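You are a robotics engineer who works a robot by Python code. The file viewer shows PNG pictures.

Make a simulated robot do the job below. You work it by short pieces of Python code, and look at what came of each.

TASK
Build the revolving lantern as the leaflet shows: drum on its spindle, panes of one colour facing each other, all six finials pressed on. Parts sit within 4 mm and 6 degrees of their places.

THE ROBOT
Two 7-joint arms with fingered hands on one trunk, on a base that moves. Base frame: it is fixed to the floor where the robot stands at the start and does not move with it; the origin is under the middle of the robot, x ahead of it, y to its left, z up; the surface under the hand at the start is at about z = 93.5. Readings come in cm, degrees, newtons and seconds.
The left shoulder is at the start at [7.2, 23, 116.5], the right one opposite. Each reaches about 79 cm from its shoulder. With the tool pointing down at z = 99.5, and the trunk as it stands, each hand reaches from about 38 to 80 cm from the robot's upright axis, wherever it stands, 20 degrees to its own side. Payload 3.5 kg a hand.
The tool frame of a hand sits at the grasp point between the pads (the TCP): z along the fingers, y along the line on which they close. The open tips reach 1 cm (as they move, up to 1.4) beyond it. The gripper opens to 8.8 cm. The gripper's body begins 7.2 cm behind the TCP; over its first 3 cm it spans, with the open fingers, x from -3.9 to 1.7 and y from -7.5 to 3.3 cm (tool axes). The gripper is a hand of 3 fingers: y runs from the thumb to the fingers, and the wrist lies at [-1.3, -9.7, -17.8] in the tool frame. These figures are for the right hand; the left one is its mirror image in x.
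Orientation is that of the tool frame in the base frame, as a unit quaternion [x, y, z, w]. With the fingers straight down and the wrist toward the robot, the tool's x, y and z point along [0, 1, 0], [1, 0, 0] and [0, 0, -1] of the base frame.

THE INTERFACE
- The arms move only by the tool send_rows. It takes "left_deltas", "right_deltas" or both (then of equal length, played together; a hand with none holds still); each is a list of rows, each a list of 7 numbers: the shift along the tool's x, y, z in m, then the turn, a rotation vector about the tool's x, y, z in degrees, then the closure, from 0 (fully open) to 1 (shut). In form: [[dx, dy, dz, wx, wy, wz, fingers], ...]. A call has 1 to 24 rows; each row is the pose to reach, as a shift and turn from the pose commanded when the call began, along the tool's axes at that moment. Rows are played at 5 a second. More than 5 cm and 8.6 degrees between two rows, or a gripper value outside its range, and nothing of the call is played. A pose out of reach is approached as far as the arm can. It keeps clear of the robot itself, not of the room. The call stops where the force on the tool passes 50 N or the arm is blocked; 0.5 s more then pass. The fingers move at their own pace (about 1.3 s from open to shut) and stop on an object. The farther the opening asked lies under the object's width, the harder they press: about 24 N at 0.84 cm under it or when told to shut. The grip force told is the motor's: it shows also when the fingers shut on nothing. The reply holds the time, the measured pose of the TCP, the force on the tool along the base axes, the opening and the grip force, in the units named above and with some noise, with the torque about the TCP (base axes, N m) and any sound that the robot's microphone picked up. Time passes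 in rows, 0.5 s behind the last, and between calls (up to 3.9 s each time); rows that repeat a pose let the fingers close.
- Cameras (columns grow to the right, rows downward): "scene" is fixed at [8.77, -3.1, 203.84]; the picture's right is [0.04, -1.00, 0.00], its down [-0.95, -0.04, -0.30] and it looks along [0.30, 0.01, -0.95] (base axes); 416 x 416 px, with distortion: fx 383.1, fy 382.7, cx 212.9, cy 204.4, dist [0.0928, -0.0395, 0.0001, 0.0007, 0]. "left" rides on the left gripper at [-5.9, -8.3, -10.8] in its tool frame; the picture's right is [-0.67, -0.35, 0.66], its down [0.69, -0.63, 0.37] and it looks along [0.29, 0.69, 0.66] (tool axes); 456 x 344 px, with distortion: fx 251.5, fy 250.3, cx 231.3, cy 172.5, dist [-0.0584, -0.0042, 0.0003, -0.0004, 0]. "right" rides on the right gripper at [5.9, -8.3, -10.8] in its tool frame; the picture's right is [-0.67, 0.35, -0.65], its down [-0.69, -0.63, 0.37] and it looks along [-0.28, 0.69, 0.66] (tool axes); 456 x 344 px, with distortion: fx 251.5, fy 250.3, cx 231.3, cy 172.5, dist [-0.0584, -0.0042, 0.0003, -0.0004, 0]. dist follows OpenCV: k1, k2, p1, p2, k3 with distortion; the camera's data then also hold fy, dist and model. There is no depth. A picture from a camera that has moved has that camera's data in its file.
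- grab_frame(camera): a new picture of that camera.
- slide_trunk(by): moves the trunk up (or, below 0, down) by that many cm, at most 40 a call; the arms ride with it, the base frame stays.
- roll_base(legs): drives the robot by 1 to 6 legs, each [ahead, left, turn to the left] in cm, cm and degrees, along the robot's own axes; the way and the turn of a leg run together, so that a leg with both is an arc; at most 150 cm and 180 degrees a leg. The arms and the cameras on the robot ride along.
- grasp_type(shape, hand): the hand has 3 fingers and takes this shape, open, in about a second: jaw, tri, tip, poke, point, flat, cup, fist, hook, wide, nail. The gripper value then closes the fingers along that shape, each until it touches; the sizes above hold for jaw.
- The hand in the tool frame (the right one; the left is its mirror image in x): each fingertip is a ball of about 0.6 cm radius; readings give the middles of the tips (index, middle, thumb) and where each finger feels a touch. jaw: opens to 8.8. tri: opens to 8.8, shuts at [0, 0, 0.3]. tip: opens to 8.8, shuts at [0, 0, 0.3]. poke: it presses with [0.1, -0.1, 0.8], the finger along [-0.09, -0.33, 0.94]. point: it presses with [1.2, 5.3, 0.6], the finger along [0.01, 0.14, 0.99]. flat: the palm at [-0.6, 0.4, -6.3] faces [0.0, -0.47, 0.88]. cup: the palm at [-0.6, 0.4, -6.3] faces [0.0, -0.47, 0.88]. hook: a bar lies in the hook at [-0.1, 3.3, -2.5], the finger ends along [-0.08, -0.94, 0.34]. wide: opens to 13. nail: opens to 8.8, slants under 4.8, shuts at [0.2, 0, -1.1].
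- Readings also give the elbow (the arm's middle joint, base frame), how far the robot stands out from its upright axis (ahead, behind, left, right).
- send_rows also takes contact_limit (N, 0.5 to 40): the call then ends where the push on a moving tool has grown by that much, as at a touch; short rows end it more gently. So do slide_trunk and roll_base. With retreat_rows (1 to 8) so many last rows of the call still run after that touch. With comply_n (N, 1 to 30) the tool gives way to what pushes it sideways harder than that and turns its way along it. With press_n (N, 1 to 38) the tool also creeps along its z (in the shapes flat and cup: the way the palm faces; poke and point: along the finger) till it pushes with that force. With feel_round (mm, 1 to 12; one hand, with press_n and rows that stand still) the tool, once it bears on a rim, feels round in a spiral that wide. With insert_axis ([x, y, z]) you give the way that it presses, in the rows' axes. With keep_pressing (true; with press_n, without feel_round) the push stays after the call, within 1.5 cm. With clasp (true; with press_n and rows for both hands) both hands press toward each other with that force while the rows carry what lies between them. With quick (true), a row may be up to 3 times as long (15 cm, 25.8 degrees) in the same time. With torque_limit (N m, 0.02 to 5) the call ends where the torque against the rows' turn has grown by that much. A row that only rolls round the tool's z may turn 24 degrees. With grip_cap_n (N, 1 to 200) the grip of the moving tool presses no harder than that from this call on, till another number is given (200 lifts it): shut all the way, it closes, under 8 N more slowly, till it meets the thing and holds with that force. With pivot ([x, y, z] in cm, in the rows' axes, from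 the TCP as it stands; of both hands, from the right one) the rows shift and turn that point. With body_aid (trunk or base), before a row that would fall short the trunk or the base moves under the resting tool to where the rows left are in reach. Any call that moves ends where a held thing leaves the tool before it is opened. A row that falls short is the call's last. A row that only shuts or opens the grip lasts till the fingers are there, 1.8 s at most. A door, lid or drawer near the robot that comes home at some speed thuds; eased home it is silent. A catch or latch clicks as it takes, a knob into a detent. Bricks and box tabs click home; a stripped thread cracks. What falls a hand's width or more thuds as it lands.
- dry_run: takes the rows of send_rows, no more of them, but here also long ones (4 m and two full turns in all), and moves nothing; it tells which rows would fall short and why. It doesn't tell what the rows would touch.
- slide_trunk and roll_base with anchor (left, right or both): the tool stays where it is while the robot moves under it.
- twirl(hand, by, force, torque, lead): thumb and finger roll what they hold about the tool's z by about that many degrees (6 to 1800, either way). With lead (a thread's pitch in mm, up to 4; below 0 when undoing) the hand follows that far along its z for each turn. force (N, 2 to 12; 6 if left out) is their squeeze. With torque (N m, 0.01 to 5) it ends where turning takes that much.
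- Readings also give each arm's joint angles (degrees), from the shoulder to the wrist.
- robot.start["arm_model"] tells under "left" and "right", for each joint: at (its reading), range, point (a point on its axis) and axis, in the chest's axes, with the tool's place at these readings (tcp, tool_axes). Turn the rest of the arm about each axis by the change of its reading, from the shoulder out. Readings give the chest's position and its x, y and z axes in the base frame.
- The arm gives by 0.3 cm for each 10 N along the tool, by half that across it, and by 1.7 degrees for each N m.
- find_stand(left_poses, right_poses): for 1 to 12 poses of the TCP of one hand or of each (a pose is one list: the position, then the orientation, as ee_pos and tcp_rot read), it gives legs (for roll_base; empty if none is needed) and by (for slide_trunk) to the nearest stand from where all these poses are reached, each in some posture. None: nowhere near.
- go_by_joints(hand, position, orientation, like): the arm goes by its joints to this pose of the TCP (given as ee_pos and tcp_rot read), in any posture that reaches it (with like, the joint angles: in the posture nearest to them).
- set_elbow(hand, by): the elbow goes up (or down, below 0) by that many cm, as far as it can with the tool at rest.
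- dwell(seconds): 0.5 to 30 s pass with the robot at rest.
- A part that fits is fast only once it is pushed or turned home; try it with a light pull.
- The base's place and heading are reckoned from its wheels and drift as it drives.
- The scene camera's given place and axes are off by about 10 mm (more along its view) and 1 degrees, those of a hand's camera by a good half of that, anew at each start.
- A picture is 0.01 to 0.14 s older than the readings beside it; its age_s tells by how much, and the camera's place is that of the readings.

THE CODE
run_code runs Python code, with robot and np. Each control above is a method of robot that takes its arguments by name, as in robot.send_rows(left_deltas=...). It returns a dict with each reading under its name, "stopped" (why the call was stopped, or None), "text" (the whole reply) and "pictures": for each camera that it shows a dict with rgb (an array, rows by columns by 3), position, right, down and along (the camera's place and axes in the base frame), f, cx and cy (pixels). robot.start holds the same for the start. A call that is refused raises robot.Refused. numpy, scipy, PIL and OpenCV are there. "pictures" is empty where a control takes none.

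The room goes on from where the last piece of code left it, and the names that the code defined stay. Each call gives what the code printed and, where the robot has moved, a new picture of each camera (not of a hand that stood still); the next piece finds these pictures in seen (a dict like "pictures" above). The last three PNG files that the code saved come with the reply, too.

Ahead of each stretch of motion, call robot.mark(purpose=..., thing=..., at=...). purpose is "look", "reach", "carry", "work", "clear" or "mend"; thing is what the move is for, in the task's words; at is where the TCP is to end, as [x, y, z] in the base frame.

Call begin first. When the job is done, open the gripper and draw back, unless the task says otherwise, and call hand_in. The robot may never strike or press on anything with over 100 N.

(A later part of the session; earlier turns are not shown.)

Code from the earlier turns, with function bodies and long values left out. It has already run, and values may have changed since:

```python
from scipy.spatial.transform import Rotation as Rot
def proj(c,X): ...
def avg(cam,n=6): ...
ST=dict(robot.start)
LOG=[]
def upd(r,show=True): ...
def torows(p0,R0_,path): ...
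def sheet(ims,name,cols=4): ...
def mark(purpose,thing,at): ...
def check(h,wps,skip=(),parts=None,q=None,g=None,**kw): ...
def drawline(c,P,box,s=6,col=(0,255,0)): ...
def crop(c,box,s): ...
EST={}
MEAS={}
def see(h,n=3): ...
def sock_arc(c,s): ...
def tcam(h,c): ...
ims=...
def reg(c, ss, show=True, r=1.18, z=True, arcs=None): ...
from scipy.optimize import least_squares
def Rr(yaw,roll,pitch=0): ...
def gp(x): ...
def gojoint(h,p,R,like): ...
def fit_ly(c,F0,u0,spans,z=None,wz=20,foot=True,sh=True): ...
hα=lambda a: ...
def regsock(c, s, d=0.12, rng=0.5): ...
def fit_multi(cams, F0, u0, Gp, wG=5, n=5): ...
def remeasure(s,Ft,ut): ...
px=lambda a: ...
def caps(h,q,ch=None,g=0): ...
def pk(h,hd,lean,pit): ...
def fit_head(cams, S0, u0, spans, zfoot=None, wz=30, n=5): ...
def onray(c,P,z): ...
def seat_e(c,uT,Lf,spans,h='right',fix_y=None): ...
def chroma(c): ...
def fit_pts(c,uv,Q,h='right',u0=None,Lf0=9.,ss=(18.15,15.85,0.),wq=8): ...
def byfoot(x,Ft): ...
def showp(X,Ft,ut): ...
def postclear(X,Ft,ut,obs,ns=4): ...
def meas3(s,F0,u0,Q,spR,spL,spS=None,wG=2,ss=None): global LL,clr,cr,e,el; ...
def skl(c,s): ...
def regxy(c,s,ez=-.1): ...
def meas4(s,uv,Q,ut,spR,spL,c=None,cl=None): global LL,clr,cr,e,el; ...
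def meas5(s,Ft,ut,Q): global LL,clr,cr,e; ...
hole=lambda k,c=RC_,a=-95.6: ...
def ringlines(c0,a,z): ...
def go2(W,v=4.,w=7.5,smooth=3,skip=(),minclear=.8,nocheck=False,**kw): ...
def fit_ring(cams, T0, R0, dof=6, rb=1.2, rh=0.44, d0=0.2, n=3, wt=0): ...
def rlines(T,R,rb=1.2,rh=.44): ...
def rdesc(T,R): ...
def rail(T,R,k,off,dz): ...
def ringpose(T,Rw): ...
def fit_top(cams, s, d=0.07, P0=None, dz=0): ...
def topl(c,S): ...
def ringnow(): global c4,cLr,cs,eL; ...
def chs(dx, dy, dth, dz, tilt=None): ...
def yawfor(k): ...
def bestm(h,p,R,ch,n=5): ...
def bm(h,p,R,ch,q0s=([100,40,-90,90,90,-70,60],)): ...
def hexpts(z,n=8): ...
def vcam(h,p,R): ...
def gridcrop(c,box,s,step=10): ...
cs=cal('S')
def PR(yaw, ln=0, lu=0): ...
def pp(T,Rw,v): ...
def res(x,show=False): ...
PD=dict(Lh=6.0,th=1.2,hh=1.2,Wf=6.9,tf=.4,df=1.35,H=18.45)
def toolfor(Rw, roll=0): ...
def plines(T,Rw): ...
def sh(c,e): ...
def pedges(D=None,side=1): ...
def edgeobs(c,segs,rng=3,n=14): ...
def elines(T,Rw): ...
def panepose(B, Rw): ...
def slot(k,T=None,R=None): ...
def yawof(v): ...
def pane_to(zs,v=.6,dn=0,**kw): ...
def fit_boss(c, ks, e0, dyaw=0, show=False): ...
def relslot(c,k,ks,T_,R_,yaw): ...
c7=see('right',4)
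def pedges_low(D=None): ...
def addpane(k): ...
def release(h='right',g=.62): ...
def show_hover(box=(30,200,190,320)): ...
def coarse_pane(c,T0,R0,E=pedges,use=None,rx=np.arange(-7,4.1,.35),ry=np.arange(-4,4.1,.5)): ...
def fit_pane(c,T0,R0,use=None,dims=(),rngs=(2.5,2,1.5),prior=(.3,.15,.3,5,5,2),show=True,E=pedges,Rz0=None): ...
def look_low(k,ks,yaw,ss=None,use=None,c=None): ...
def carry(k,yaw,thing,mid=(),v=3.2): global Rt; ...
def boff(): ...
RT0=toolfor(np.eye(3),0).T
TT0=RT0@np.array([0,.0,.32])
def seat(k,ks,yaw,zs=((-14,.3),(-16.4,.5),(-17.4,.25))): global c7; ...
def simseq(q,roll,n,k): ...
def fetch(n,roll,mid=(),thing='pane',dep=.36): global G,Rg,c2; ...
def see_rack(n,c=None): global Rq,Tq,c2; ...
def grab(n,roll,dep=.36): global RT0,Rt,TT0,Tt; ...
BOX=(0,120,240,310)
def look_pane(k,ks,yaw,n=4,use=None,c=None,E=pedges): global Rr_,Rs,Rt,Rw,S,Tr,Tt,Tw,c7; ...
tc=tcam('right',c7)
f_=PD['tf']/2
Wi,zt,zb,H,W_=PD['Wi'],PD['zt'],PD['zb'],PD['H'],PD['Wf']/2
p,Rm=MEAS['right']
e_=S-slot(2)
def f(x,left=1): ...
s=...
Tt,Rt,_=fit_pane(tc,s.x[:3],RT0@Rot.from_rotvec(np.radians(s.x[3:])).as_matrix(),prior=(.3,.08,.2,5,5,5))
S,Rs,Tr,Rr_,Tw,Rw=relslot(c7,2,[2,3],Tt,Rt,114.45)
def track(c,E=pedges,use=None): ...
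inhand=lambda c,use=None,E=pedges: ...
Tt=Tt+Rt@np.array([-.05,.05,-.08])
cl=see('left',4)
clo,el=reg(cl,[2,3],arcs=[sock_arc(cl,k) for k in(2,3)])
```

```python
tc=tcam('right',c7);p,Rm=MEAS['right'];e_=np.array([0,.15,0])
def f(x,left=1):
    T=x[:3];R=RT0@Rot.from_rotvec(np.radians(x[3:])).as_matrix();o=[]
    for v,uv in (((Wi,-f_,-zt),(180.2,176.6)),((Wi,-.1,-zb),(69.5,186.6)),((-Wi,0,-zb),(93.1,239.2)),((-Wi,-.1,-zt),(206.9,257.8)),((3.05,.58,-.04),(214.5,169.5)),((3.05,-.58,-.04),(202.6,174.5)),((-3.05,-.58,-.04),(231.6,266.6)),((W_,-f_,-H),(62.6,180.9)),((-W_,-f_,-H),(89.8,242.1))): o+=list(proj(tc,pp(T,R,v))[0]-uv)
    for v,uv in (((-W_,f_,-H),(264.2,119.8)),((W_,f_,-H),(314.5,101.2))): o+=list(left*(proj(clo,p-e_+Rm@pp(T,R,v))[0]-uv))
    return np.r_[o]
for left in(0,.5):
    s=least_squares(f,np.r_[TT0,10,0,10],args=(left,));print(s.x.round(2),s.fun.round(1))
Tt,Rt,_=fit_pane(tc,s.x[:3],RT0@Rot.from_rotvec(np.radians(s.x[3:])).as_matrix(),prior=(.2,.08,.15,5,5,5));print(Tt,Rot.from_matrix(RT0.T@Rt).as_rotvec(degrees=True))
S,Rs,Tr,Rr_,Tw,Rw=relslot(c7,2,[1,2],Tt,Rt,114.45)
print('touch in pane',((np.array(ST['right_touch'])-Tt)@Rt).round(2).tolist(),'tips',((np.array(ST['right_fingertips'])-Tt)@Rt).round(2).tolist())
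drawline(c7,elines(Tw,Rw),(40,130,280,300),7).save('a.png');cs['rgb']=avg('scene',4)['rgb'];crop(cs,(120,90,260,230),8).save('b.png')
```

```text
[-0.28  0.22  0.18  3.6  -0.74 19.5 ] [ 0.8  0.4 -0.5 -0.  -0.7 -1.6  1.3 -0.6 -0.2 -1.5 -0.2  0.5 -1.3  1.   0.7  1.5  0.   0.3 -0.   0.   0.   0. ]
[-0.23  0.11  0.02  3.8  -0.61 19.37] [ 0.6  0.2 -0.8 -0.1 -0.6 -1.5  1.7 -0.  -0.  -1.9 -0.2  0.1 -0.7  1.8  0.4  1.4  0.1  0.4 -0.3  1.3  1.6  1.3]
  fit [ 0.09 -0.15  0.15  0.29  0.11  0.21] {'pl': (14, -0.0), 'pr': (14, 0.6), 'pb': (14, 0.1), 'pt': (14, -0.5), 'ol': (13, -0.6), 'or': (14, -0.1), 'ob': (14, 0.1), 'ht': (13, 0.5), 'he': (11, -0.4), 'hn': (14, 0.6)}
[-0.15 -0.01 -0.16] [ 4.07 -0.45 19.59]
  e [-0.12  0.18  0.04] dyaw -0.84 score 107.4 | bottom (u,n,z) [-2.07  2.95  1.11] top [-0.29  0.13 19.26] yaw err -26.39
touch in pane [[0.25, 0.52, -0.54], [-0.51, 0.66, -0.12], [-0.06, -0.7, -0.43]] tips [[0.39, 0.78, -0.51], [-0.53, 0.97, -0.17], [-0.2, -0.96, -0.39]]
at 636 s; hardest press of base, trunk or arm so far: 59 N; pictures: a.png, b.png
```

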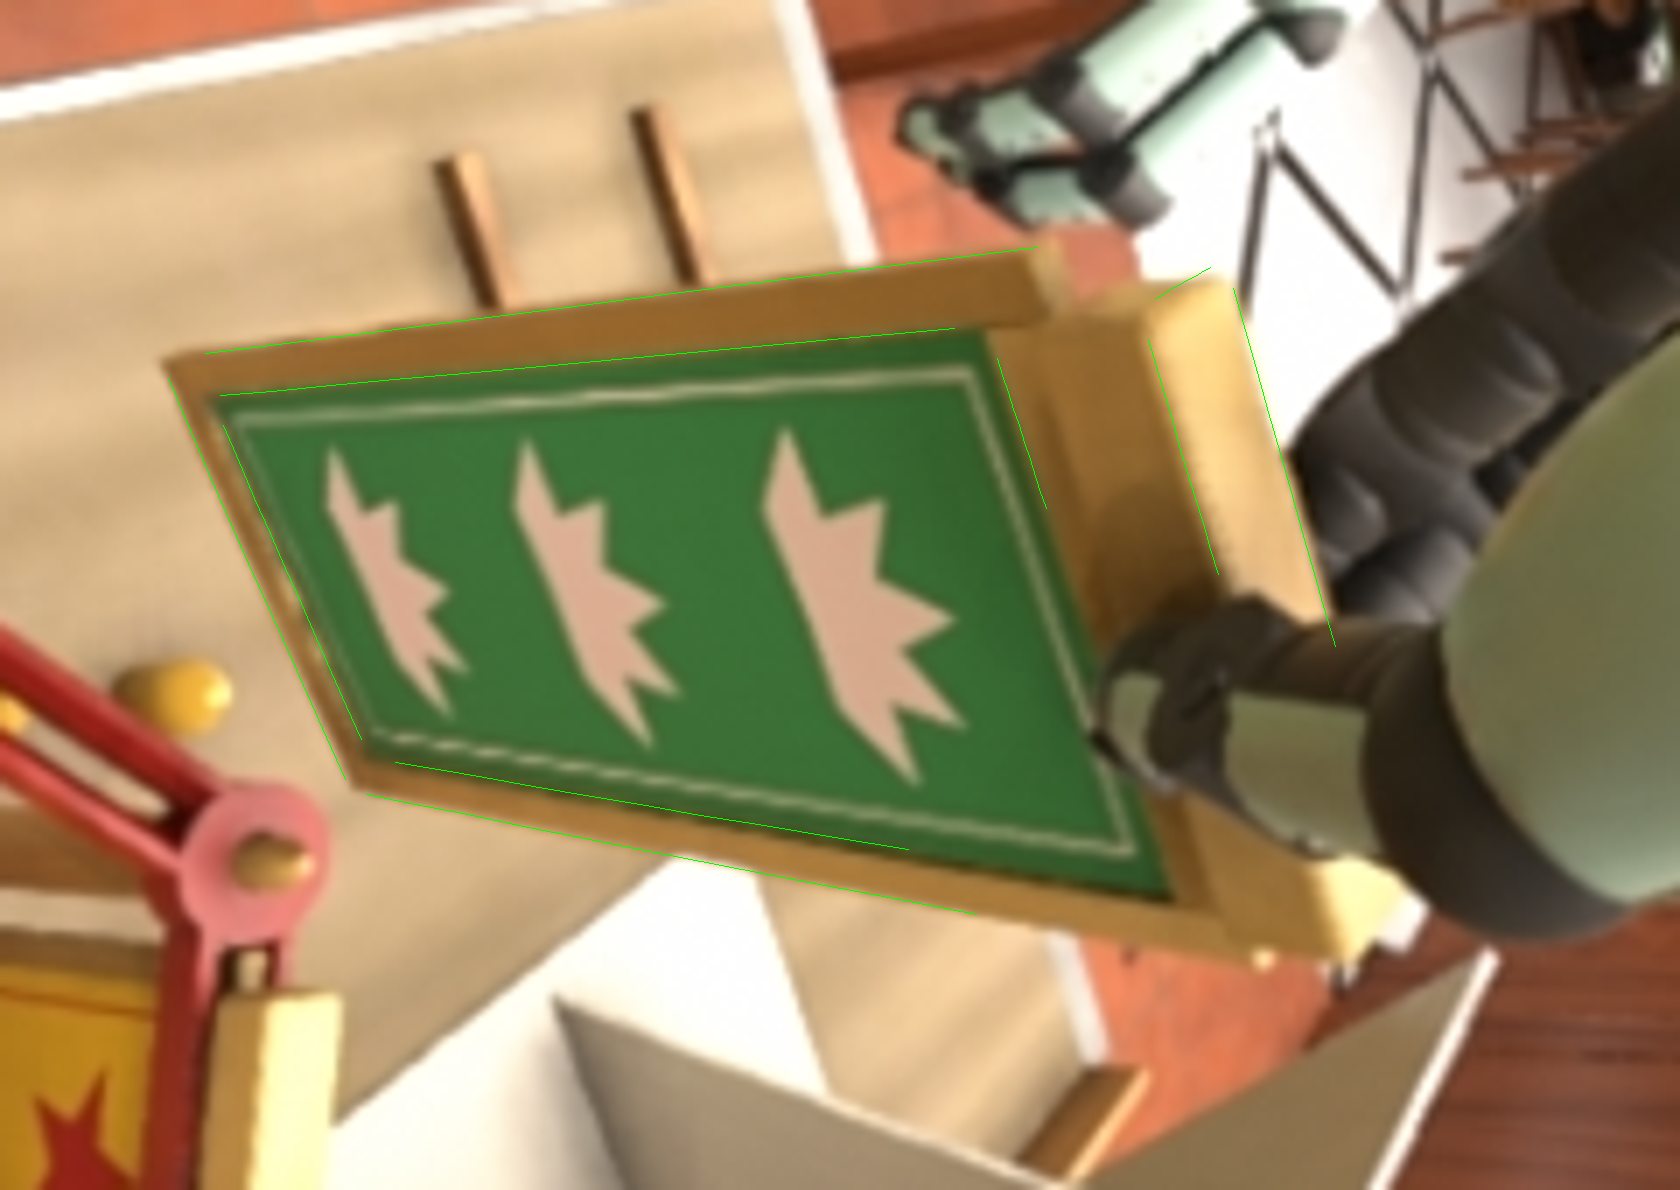

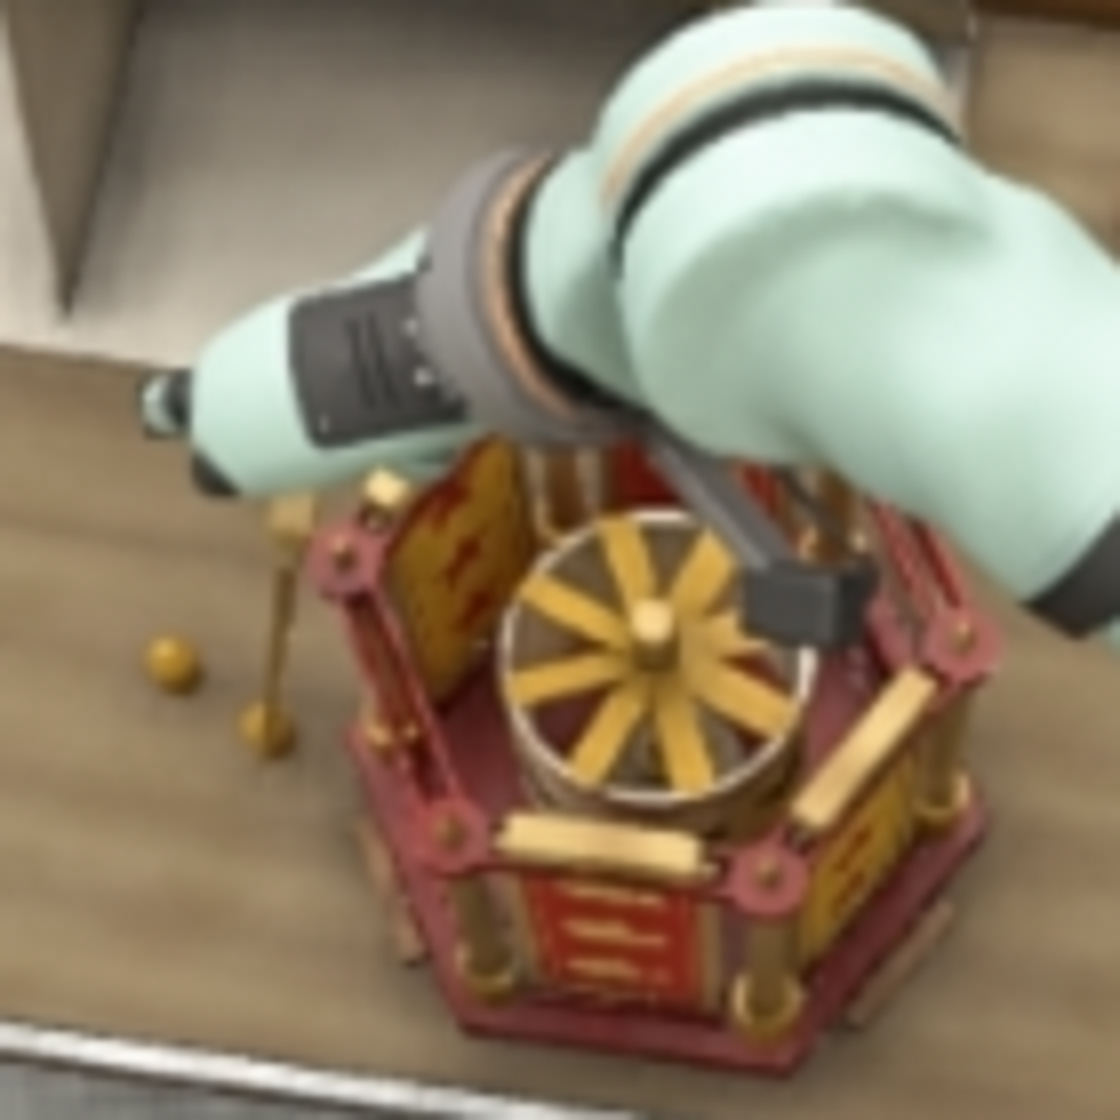

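```python
S=slot(2)+[-.05,.15,0];Rs=PR(114.6)
W=[(*panepose(S+[0,0,z],Rs),1.) for z in (1.0,-17)]
print(W[0][0],yawof(W[0][1][:,1]))
q=np.array(ST['right_joint angles']);print(q)
q1,_,_=check('right',W[:1],q=q,w=2.5);check('right',W[1:],q=q1,skip=('ring',))
EST['right']=MEAS['right']
d=robot.dry_run(right_deltas=torows(*MEAS['right'],W));print(d['text'][:600])
```

```text
[ 41.3   10.85 132.25] 134.20361751562046
[ 87.3  37.1 -54.2  83.4 125.4 -73.7 -30.4]
check right rows 14 ikerr 0.02 margin 15 dq 3 clear (np.float64(17.3), 'fing2', 'q3') q [  94.   27.  -54.   60.  149. -105.  -52.] elbow [ 25. -18. 141.]
check right rows 7 ikerr 0.02 margin 16 dq 4 clear (np.float64(3.2), 'fing2', 'q3') q [ 74.  23. -57.  66. 130. -90. -65.] elbow [ 24. -20. 130.]
every row is in reach
right fingertips at the last pose, as now bent (base frame): [[40.7, 11.4, 114.0], [41.5, 11.9, 114.4], [41.9, 10.0, 114.2]]
at 636 s; hardest press of base, trunk or arm so far: 59 N; pictures: scene
```

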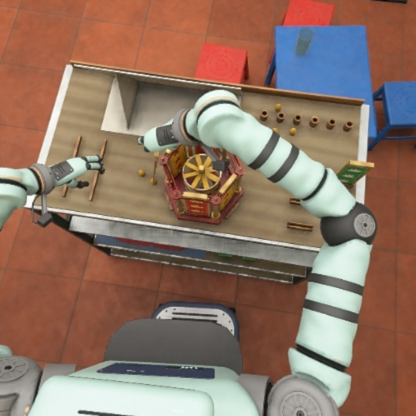

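```python
mark('mend','green pane',W[0][0])
r=pane_to([(1.0,.4)],w=2.5)
look_pane(2,[2,3],114.45);print(ST['right_fingertips'])
print('touch in pane',((np.array(ST['right_touch'])-Tt)@Rt).round(2).tolist())
cl=see('left',4);clo,el=reg(cl,[2,3],arcs=[sock_arc(cl,k) for k in(2,3)]);drawline(clo,plines(Tw-(S-slot(2)),Rw),(130,0,400,160),6).save('b.png')
```

```text
plan 14 rows, clear (np.float64(17.3), 'fing2', 'q3') margin 15 dq 3
 t 640.4 stop: - | at [ 41.36  10.88 132.23] err [ 0.06  0.03 -0.02] F [0.5, 0.6, 0.4] open 0.72 gf 16.2 touch [[1.0, 0.36, 0.27], [-0.96, 0.69, 0.34], [0.12, -0.84, 0.18]]
  fit [ 0.06 -0.   -0.08 -0.11 -0.09 -1.74] {'pl': (14, 0.0), 'pr': (12, 0.0), 'pb': (7, 0.2), 'pt': (3, -0.1), 'ol': (2, -0.5), 'or': (4, -0.3), 'ob': (3, 0.2), 'ht': (8, 0.1), 'he': (0, 9.0), 'hn': (2, -0.8)}
  in hand [-0.05  0.01 -0.06] [ 5.01  1.71 17.89]
  e [-0.06  0.15  0.18] dyaw -0.10 score 127.5 | bottom (u,n,z) [-0.64  0.3   0.69] top [-0.02 -0.01 19.13] yaw err 2.02
[[0.97, 0.57, 0.32], [-0.9, 0.87, 0.28], [0.15, -1.25, 0.21]]
touch in pane [[0.95, 0.01, -0.66], [-0.73, 0.94, -0.16], [-0.18, -0.85, -0.21]]
  reg [-0.16  0.27  0.13] 24.0
at 640 s; hardest press of base, trunk or arm so far: 59 N; pictures: scene, right, a.png, b.png
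```

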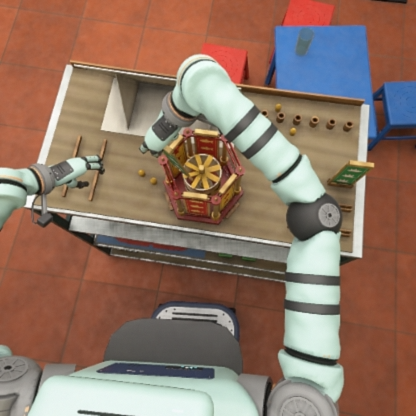

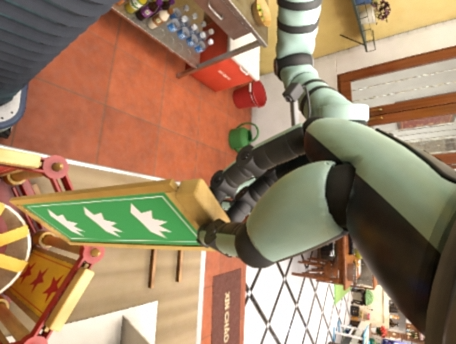

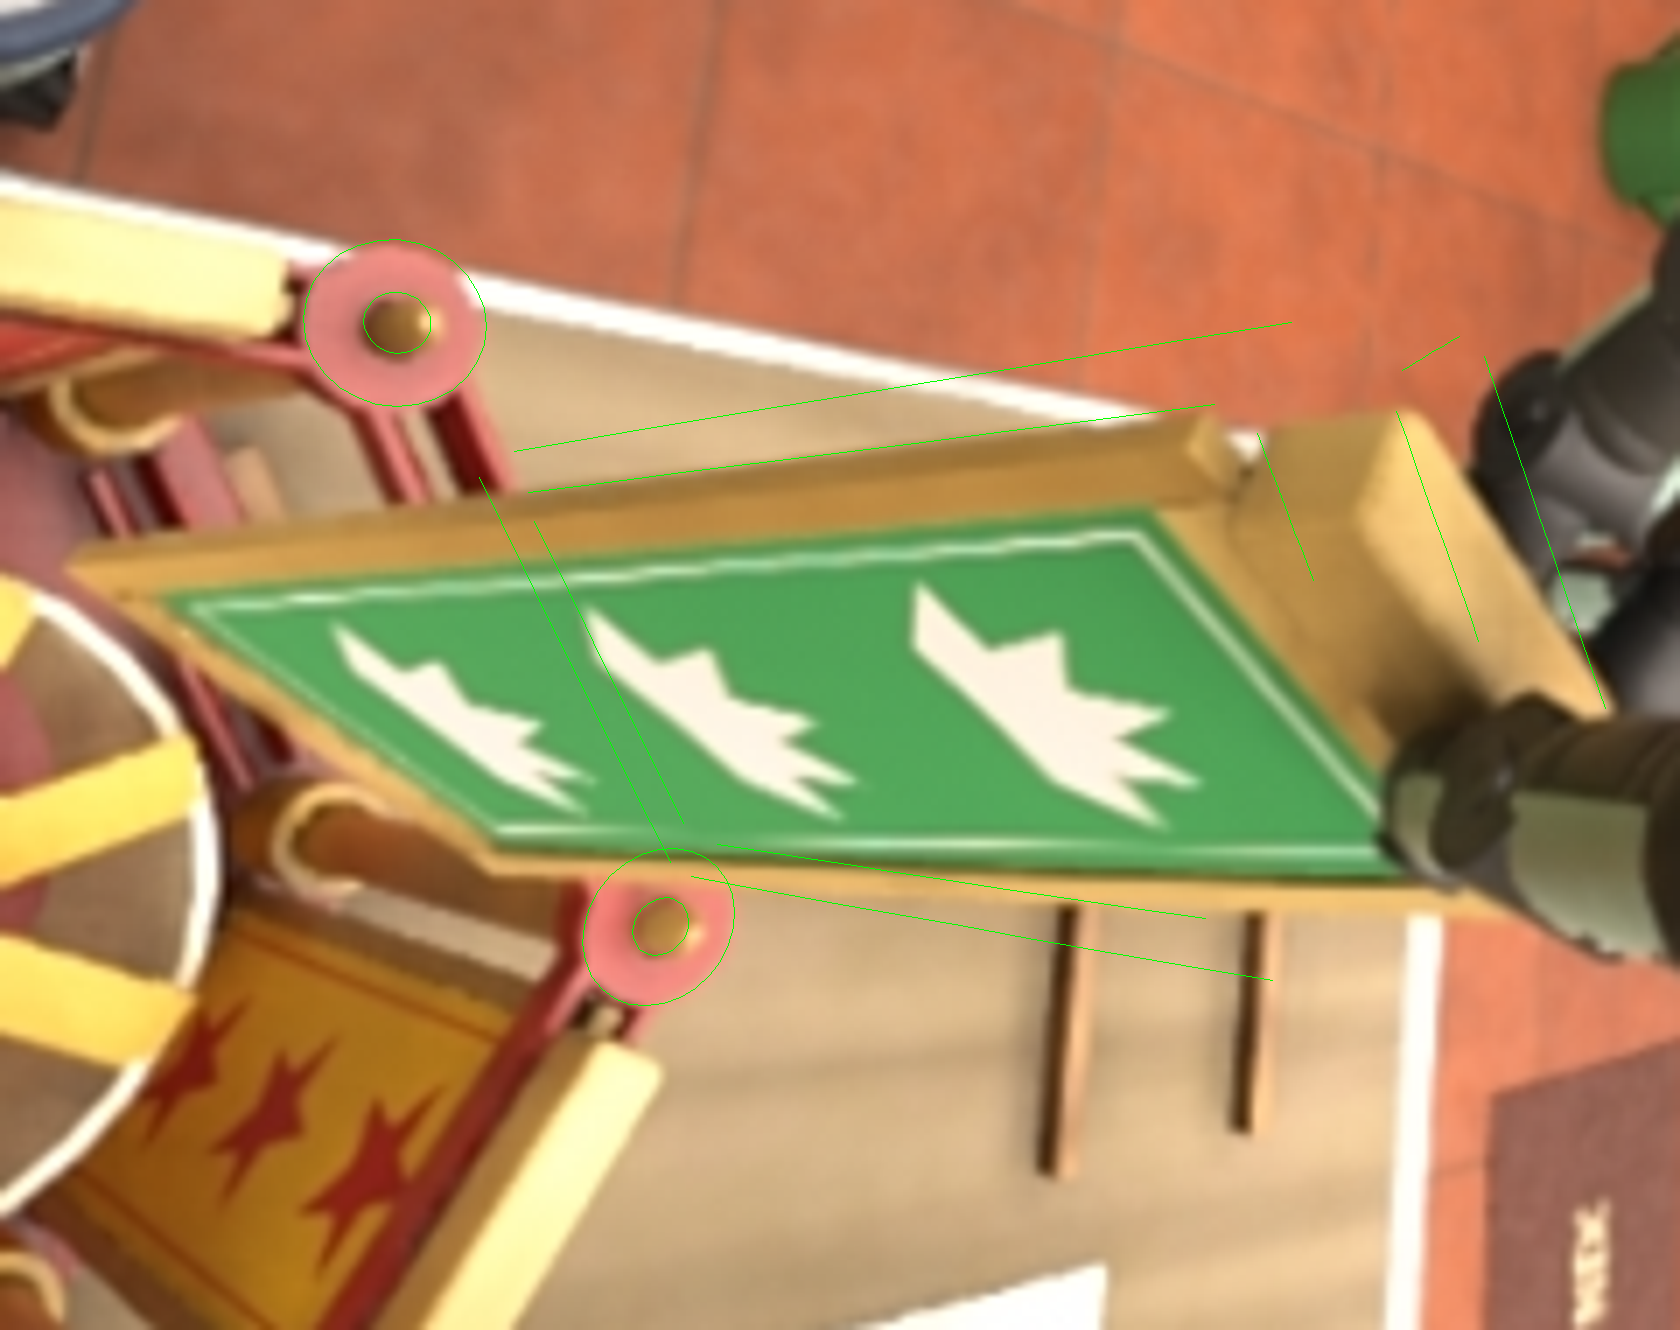

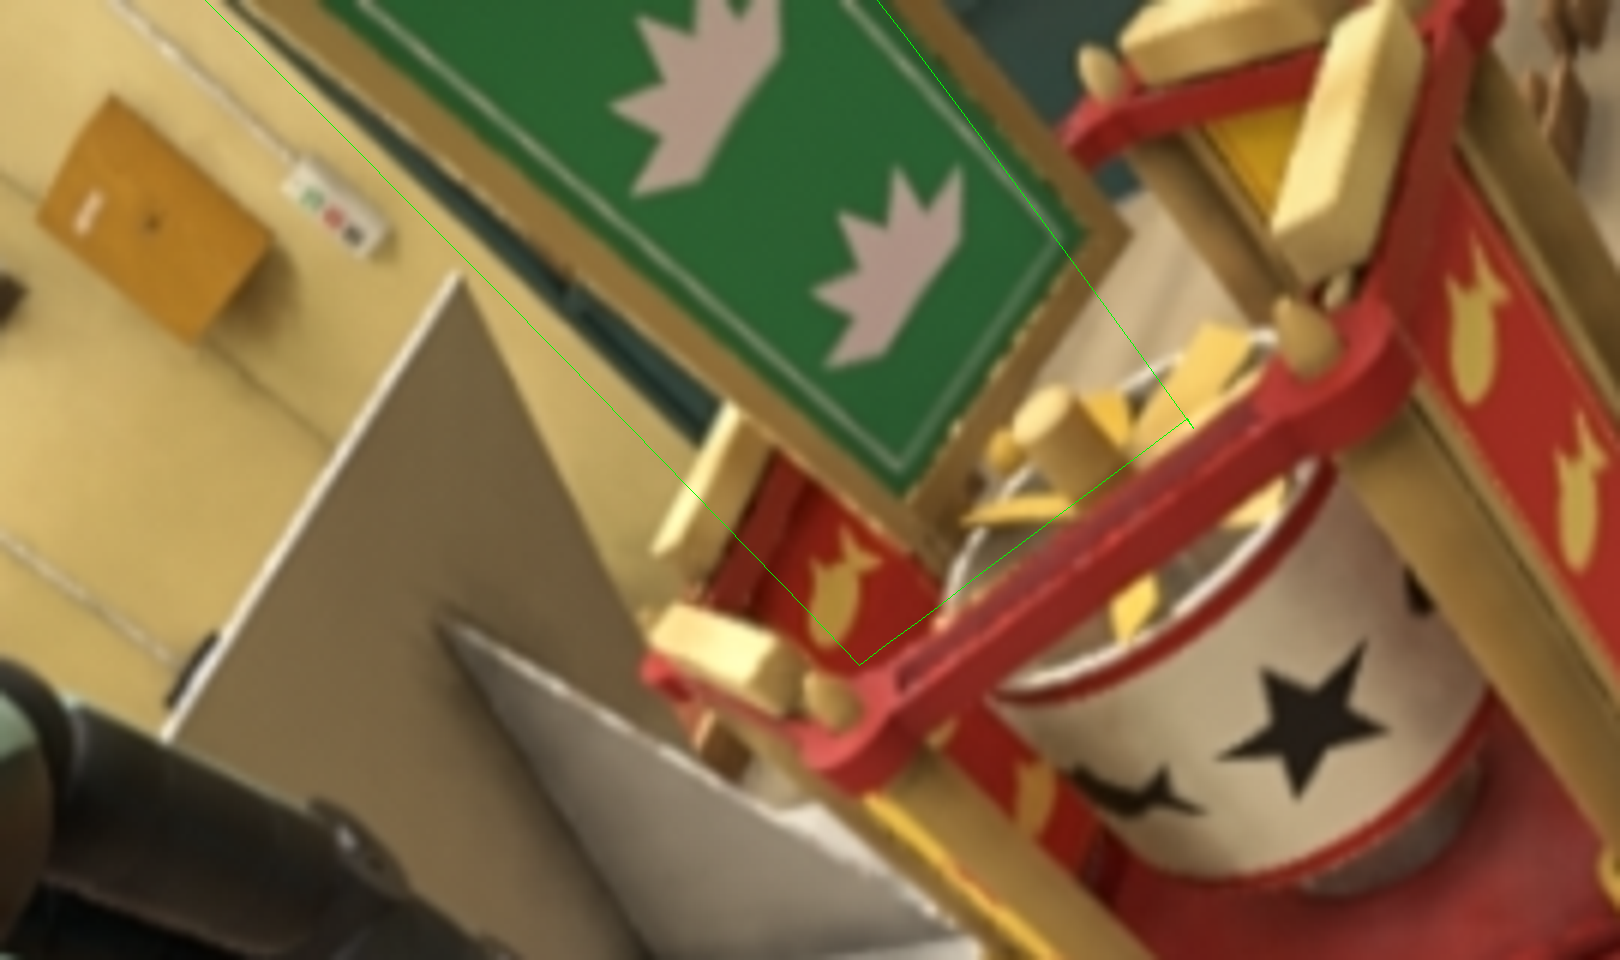

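```python
for i in range(4):
    r=upd(robot.dwell(seconds=.5));print(r['time'],r['right_opening'],r['right_grip_force'],r['right_fingertips'],r['right_touch'])
c8=see('right',2);crop(c8,BOX,5).save('a.png')
```

```text
640.9 0.66 16.6 [[0.9, 0.62, 0.28], [-0.93, 0.86, 0.17], [0.15, -1.25, 0.21]] [[0.74, 0.29, 0.26], [-0.98, 0.61, 0.28], [0.08, -0.82, 0.36]]
641.4 0.68 15.9 [[0.83, 0.73, 0.22], [-0.93, 0.86, 0.17], [0.15, -1.25, 0.21]] [[0.77, 0.41, 0.26], [-0.97, 0.44, 0.17], [0.09, -0.82, 0.26]]
641.9 0.71 16.0 [[0.16, 0.8, 0.33], [-0.93, 0.68, 0.06], [0.59, -1.03, 0.24]] [[0.15, 0.6, 0.32], [-0.62, 0.55, 0.04], [0.32, -0.7, 0.24]]
642.5 0.63 16.2 [[0.9, 0.86, 0.29], [-0.84, 0.92, 0.29], [0.2, -0.99, 0.21]] [[0.77, 0.51, 0.26], [-0.79, 0.65, 0.81], [0.18, -0.61, 0.23]]
at 642 s; hardest press of base, trunk or arm so far: 59 N; pictures: scene, a.png
```

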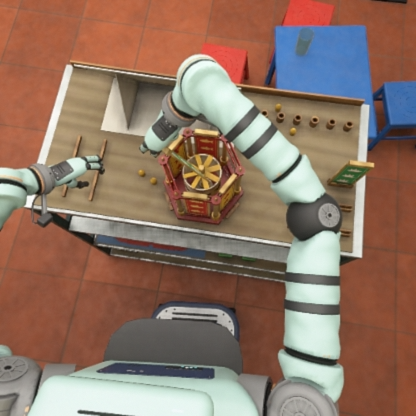

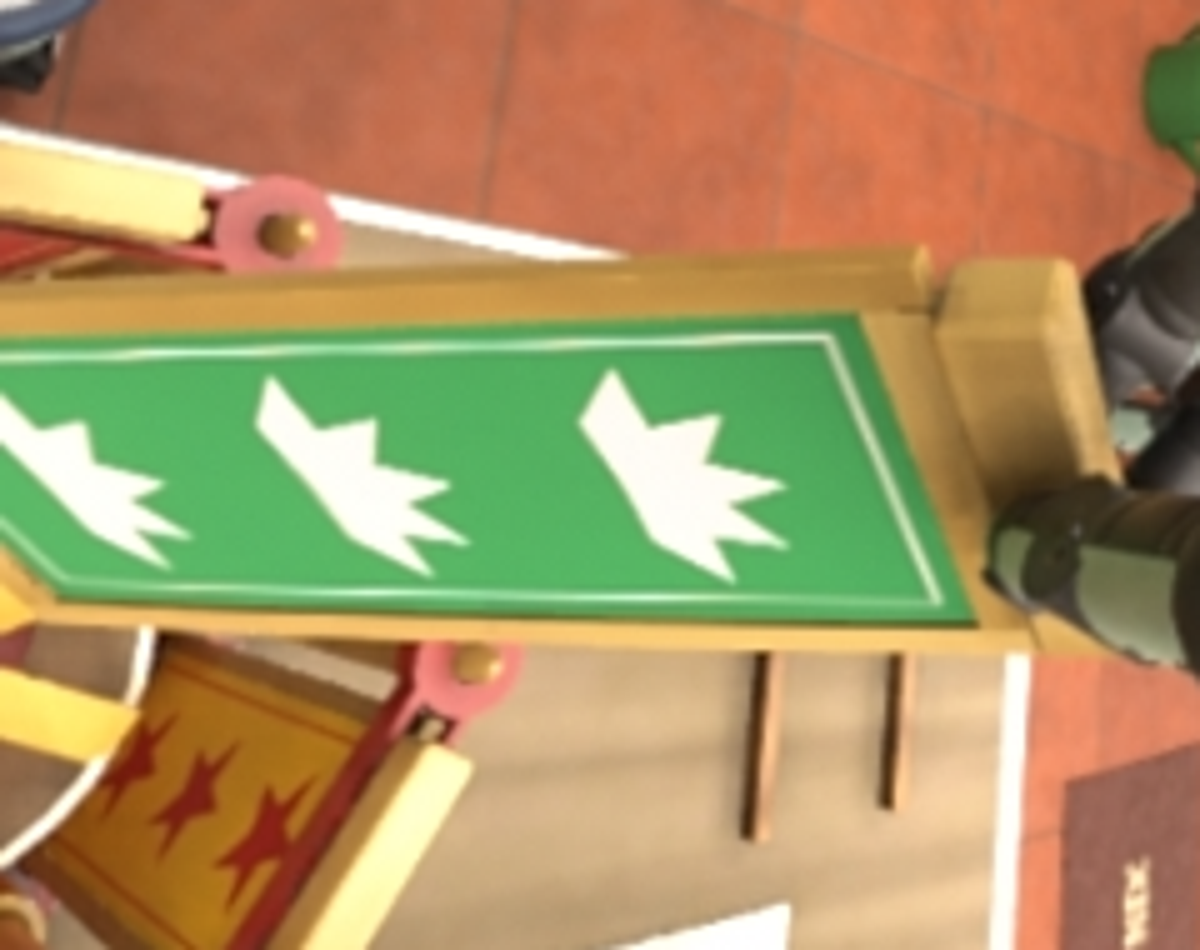

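```python
c8=see('right',4);cl=see('left',4);clo,el=reg(cl,[2,3],arcs=[sock_arc(cl,k) for k in(2,3)])
gridcrop(c8,(0,150,260,280),7).save('a.png');gridcrop(cl,(130,0,400,160),6).save('b.png')
for L in LOG[-14:]: print(L['time'],L.get('right_opening'),L.get('right_grip_force'),L.get('right_fingertips'),L.get('right_touch'))
```

```text
reg [-0.18  0.28  0.14] 23.7
613.8 0.61 16.2 [[0.4, 0.8, 0.3], [-0.88, 0.93, 0.3], [0.05, -1.02, 0.19]] [[0.47, 0.51, 0.31], [-0.87, 0.52, 0.25], [0.1, -0.57, 0.29]]
615.9 0.61 16.1 [[0.4, 0.8, 0.3], [-0.88, 0.93, 0.3], [0.05, -1.02, 0.19]] [[0.51, 0.47, 0.33], [-0.85, 0.42, 0.29], [0.1, -0.76, 0.28]]
618.2 0.61 15.8 [[0.4, 0.8, 0.3], [-0.88, 0.93, 0.3], [-0.05, -1.07, 0.17]] [[0.52, 0.45, 0.28], [-0.91, 0.5, 0.31], [0.06, -0.72, 0.29]]
620.0 3.13 0.0 [[0.45, 2.21, 0.22], [-0.9, 2.3, 0.26], [-0.03, -2.3, 0.26]] None
623.7 3.15 0.1 [[0.45, 2.21, 0.22], [-0.9, 2.3, 0.26], [-0.03, -2.3, 0.26]] None
626.2 0.73 16.1 [[0.64, 0.9, 0.27], [-0.92, 0.94, 0.32], [-0.01, -1.03, 0.26]] [[0.62, 0.56, 0.32], [-0.82, 0.51, 0.34], [0.01, -0.71, 0.24]]
630.4 0.67 15.8 [[0.25, 0.82, 0.4], [-0.92, 0.94, 0.32], [0.08, -1.04, 0.1]] [[0.41, 0.67, 0.32], [-0.84, 0.49, 0.26], [0.08, -0.55, 0.15]]
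634.5 0.74 16.0 [[0.95, 0.6, 0.21], [-0.91, 1.01, 0.44], [0.14, -1.1, 0.3]] [[1.0, 0.38, 0.19], [-0.81, 0.74, 0.28], [0.11, -0.81, 0.23]]
636.4 0.65 15.6 [[0.1, 0.89, 0.23], [-0.89, 0.73, 0.23], [0.13, -0.96, 0.23]] [[0.08, 0.6, 0.29], [-0.78, 0.44, 0.16], [0.18, -0.66, 0.23]]
640.4 0.72 16.2 [[0.97, 0.57, 0.32], [-0.9, 0.87, 0.28], [0.15, -1.25, 0.21]] [[1.0, 0.36, 0.27], [-0.96, 0.69, 0.34], [0.12, -0.84, 0.18]]
640.9 0.66 16.6 [[0.9, 0.62, 0.28], [-0.93, 0.86, 0.17], [0.15, -1.25, 0.21]] [[0.74, 0.29, 0.26], [-0.98, 0.61, 0.28], [0.08, -0.82, 0.36]]
641.4 0.68 15.9 [[0.83, 0.73, 0.22], [-0.93, 0.86, 0.17], [0.15, -1.25, 0.21]] [[0.77, 0.41, 0.26], [-0.97, 0.44, 0.17], [0.09, -0.82, 0.26]]
641.9 0.71 16.0 [[0.16, 0.8, 0.33], [-0.93, 0.68, 0.06], [0.59, -1.03, 0.24]] [[0.15, 0.6, 0.32], [-0.62, 0.55, 0.04], [0.32, -0.7, 0.24]]
642.5 0.63 16.2 [[0.9, 0.86, 0.29], [-0.84, 0.92, 0.29], [0.2, -0.99, 0.21]] [[0.77, 0.51, 0.26], [-0.79, 0.65, 0.81], [0.18, -0.61, 0.23]]
at 642 s; hardest press of base, trunk or arm so far: 59 N; pictures: a.png, b.png
```

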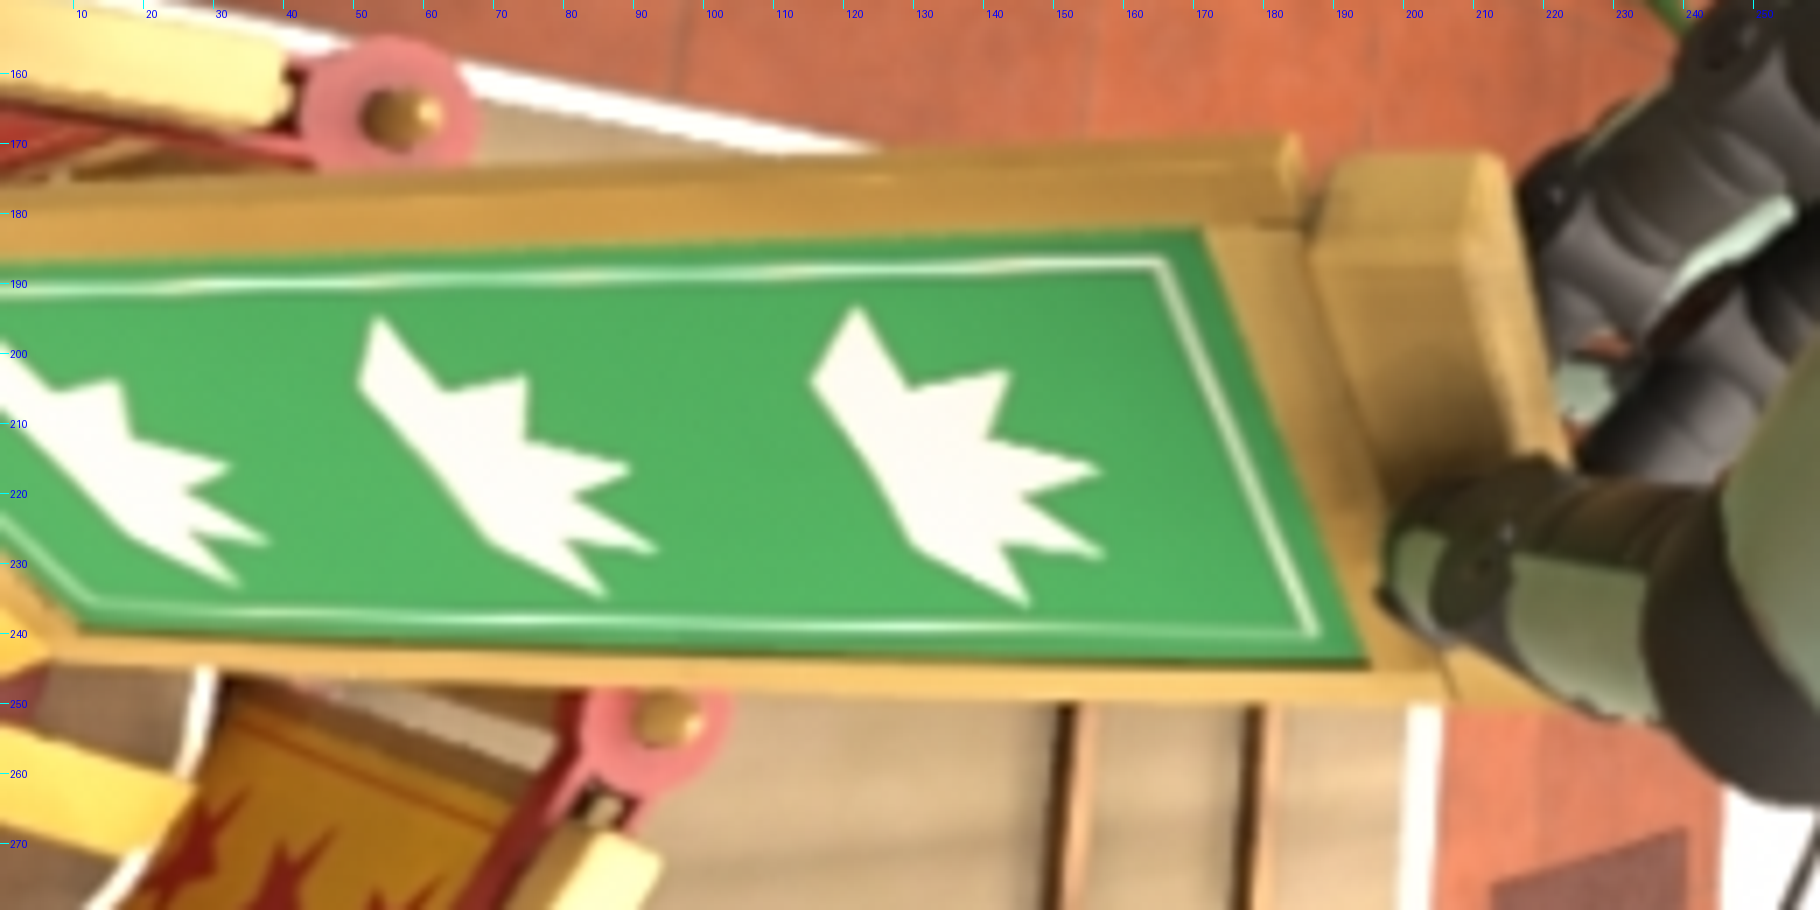

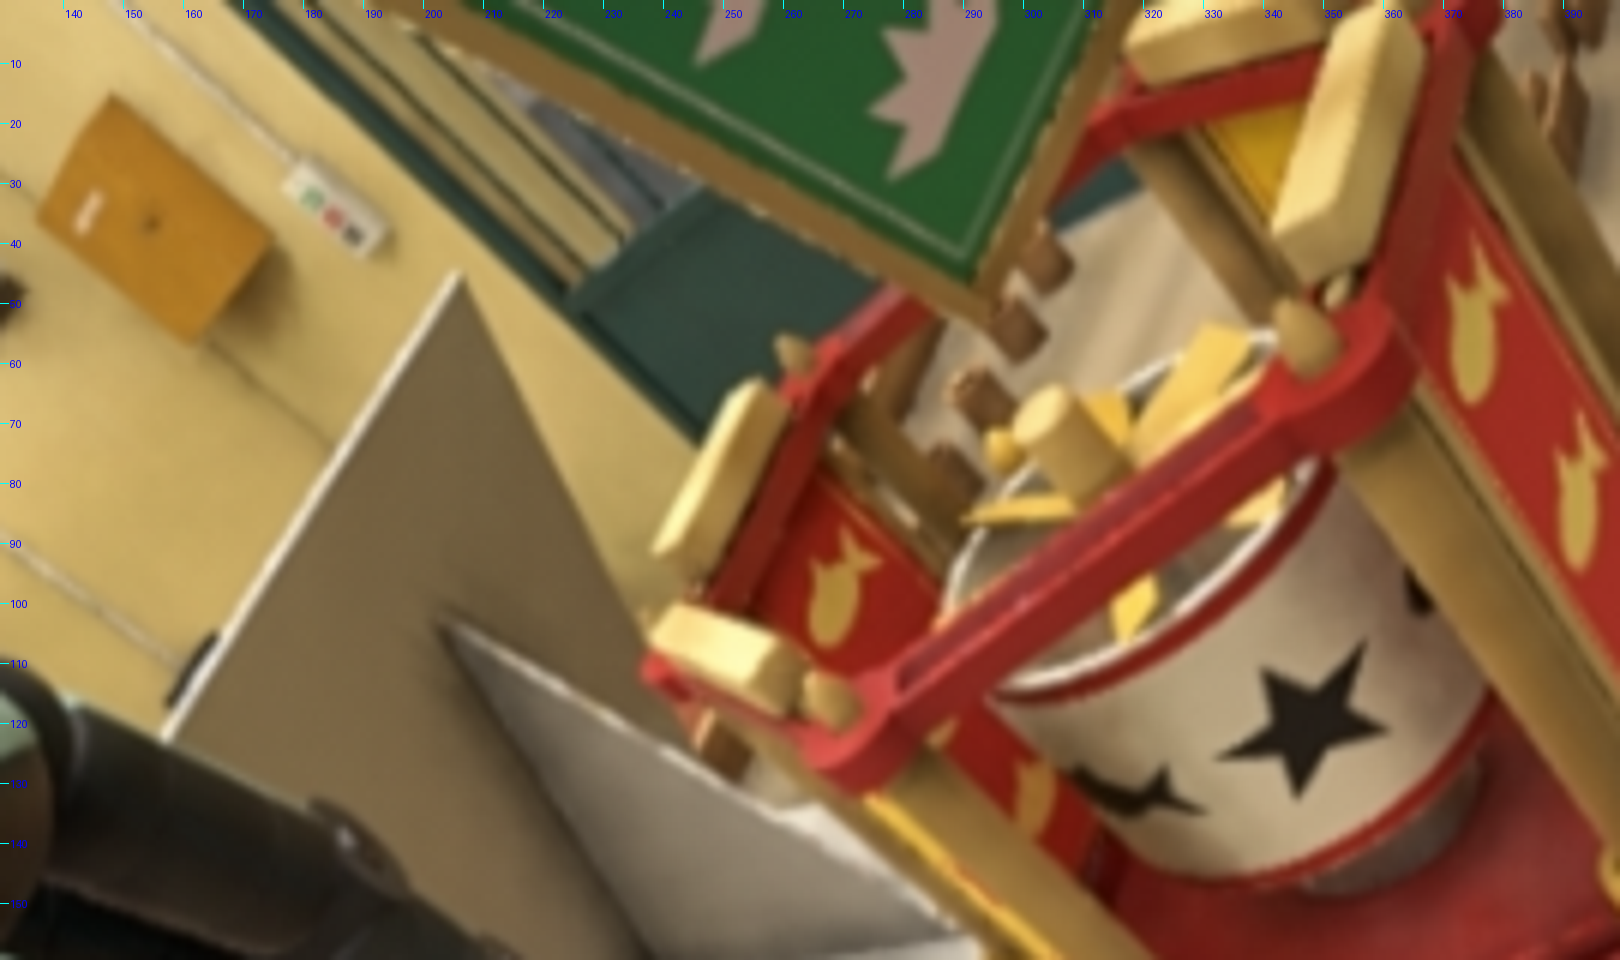

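```python
tc=tcam('right',c8);p,Rm=MEAS['right']
def f(x,left=1):
    T=x[:3];R=RT0@Rot.from_rotvec(np.radians(x[3:])).as_matrix();o=[]
    for v,uv in (((Wi,-.1,-zt),(171.4,182.1)),((-Wi,0,-zb),(10.6,239.5)),((-Wi,-.1,-zt),(194.9,244.9)),((3.0,.55,-.04),(214.2,171.4)),((3.0,-.55,-.04),(208.8,184.5)),((3.0,-.58,-1.2),(186.6,185.2)),((-W_,-f_,-H),(6.4,243.8))): o+=list(proj(tc,pp(T,R,v))[0]-uv)
    for v,uv in (((-W_,f_,-H),(293.7,53.7)),): o+=list(left*(proj(clo,p-e_+Rm@pp(T,R,v))[0]-uv))
    return np.r_[o]
s=least_squares(f,np.r_[TT0,-20,0,0],args=(.5,));print(s.x.round(2),s.fun.round(1))
Tt,Rt=s.x[:3],RT0@Rot.from_rotvec(np.radians(s.x[3:])).as_matrix()
Tw,Rw=p-e_+Rm@Tt,Rm@Rt;Rs=PR(114.45);print('top',Rs.T@(Tw-slot(2)),'bottom corners',[(Rs.T@(pp(Tw,Rw,(u,0,-H))-slot(2))).round(2) for u in(3.45,-3.45)],yawof(Rw[:,1]))
print('touch in pane',((np.array(ST['right_touch'])-Tt)@Rt).round(2).tolist(),'tips',((np.array(ST['right_fingertips'])-Tt)@Rt).round(2).tolist())
```

```text
[  0.05   0.14   0.01 -14.64 -18.14  -2.53] [ 0.9 -0.9 -0.8 -0.7  1.1  0.6 -1.7 -0.7  0.4  0.5 -0.1  0.8  0.3  0.5  0.5  0.7]
top [ 0.15  0.11 19.2 ] bottom corners [array([ 6.57, -8.48,  3.8 ]), array([ 0.36, -6.41,  1.6 ])] 139.28191784155385
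touch in pane [[0.4, 0.53, -0.53], [-1.16, 0.52, 0.02], [-0.04, -0.66, -0.44]] tips [[0.49, 0.89, -0.54], [-0.88, 0.67, 0.52], [-0.01, -1.02, -0.53]]
at 642 s; hardest press of base, trunk or arm so far: 59 N; pictures: none, as the robot has not moved
```

```python
def fing(r): print(r['time'],r['right_opening'],r['right_grip_force'],r['right_fingertips'],r['right_touch'])
r=upd(robot.send_rows(right_deltas=[[0,0,0,0,0,0,1.]]*2,grip_cap_n=7));fing(r);ims=[crop(r['pictures']['right'],(0,120,260,300),3)]
for i in range(3):
    r=upd(robot.dwell(seconds=.5));fing(r);ims.append(crop(robot.grab_frame(camera='right')['pictures']['right'],(0,120,260,300),3))
sheet(ims,'a.png',2)
```

```text
643.4 0.71 4.9 [[0.39, 0.96, 0.41], [-0.84, 0.92, 0.29], [0.07, -1.08, 0.19]] [[0.48, 0.49, 0.27], [-0.65, 0.67, 0.71], [0.11, -0.57, 0.36]]
Traceback (most recent call last):
  File "code358", line 2, in <module>
    r=upd(robot.send_rows(right_deltas=[[0,0,0,0,0,0,1.]]*2,grip_cap_n=7));fing(r);ims=[crop(r['pictures']['right'],(0,120,260,300),3)]
                                                                                             ~~~~~~~~~~~~~^^^^^^^^^
KeyError: 'right'
at 643 s; hardest press of base, trunk or arm so far: 59 N; pictures: scene
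```

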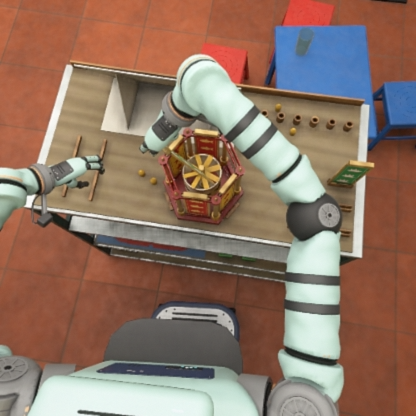

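```python
snap=lambda:crop(robot.grab_frame(camera='right')['pictures']['right'],(0,120,260,300),3)
ims=[snap()]
for i in range(3):
    r=upd(robot.dwell(seconds=.5));fing(r);ims.append(snap())
sheet(ims,'a.png',2)
```

```text
643.9 0.76 5.1 [[0.39, 0.96, 0.41], [-0.84, 0.92, 0.29], [0.07, -1.08, 0.19]] [[0.37, 0.51, 0.35], [-0.71, 0.75, 0.73], [0.13, -0.63, 0.3]]
644.4 0.76 4.9 [[0.39, 0.96, 0.41], [-0.84, 0.92, 0.29], [0.07, -1.08, 0.19]] [[0.39, 0.5, 0.29], [-0.64, 0.7, 0.7], [0.13, -0.57, 0.24]]
644.9 0.78 5.0 [[0.39, 0.96, 0.41], [-0.84, 0.92, 0.29], [0.07, -1.08, 0.19]] [[0.41, 0.57, 0.33], [-0.74, 0.63, 0.64], [0.12, -0.58, 0.33]]
at 645 s; hardest press of base, trunk or arm so far: 59 N; pictures: scene, a.png
```

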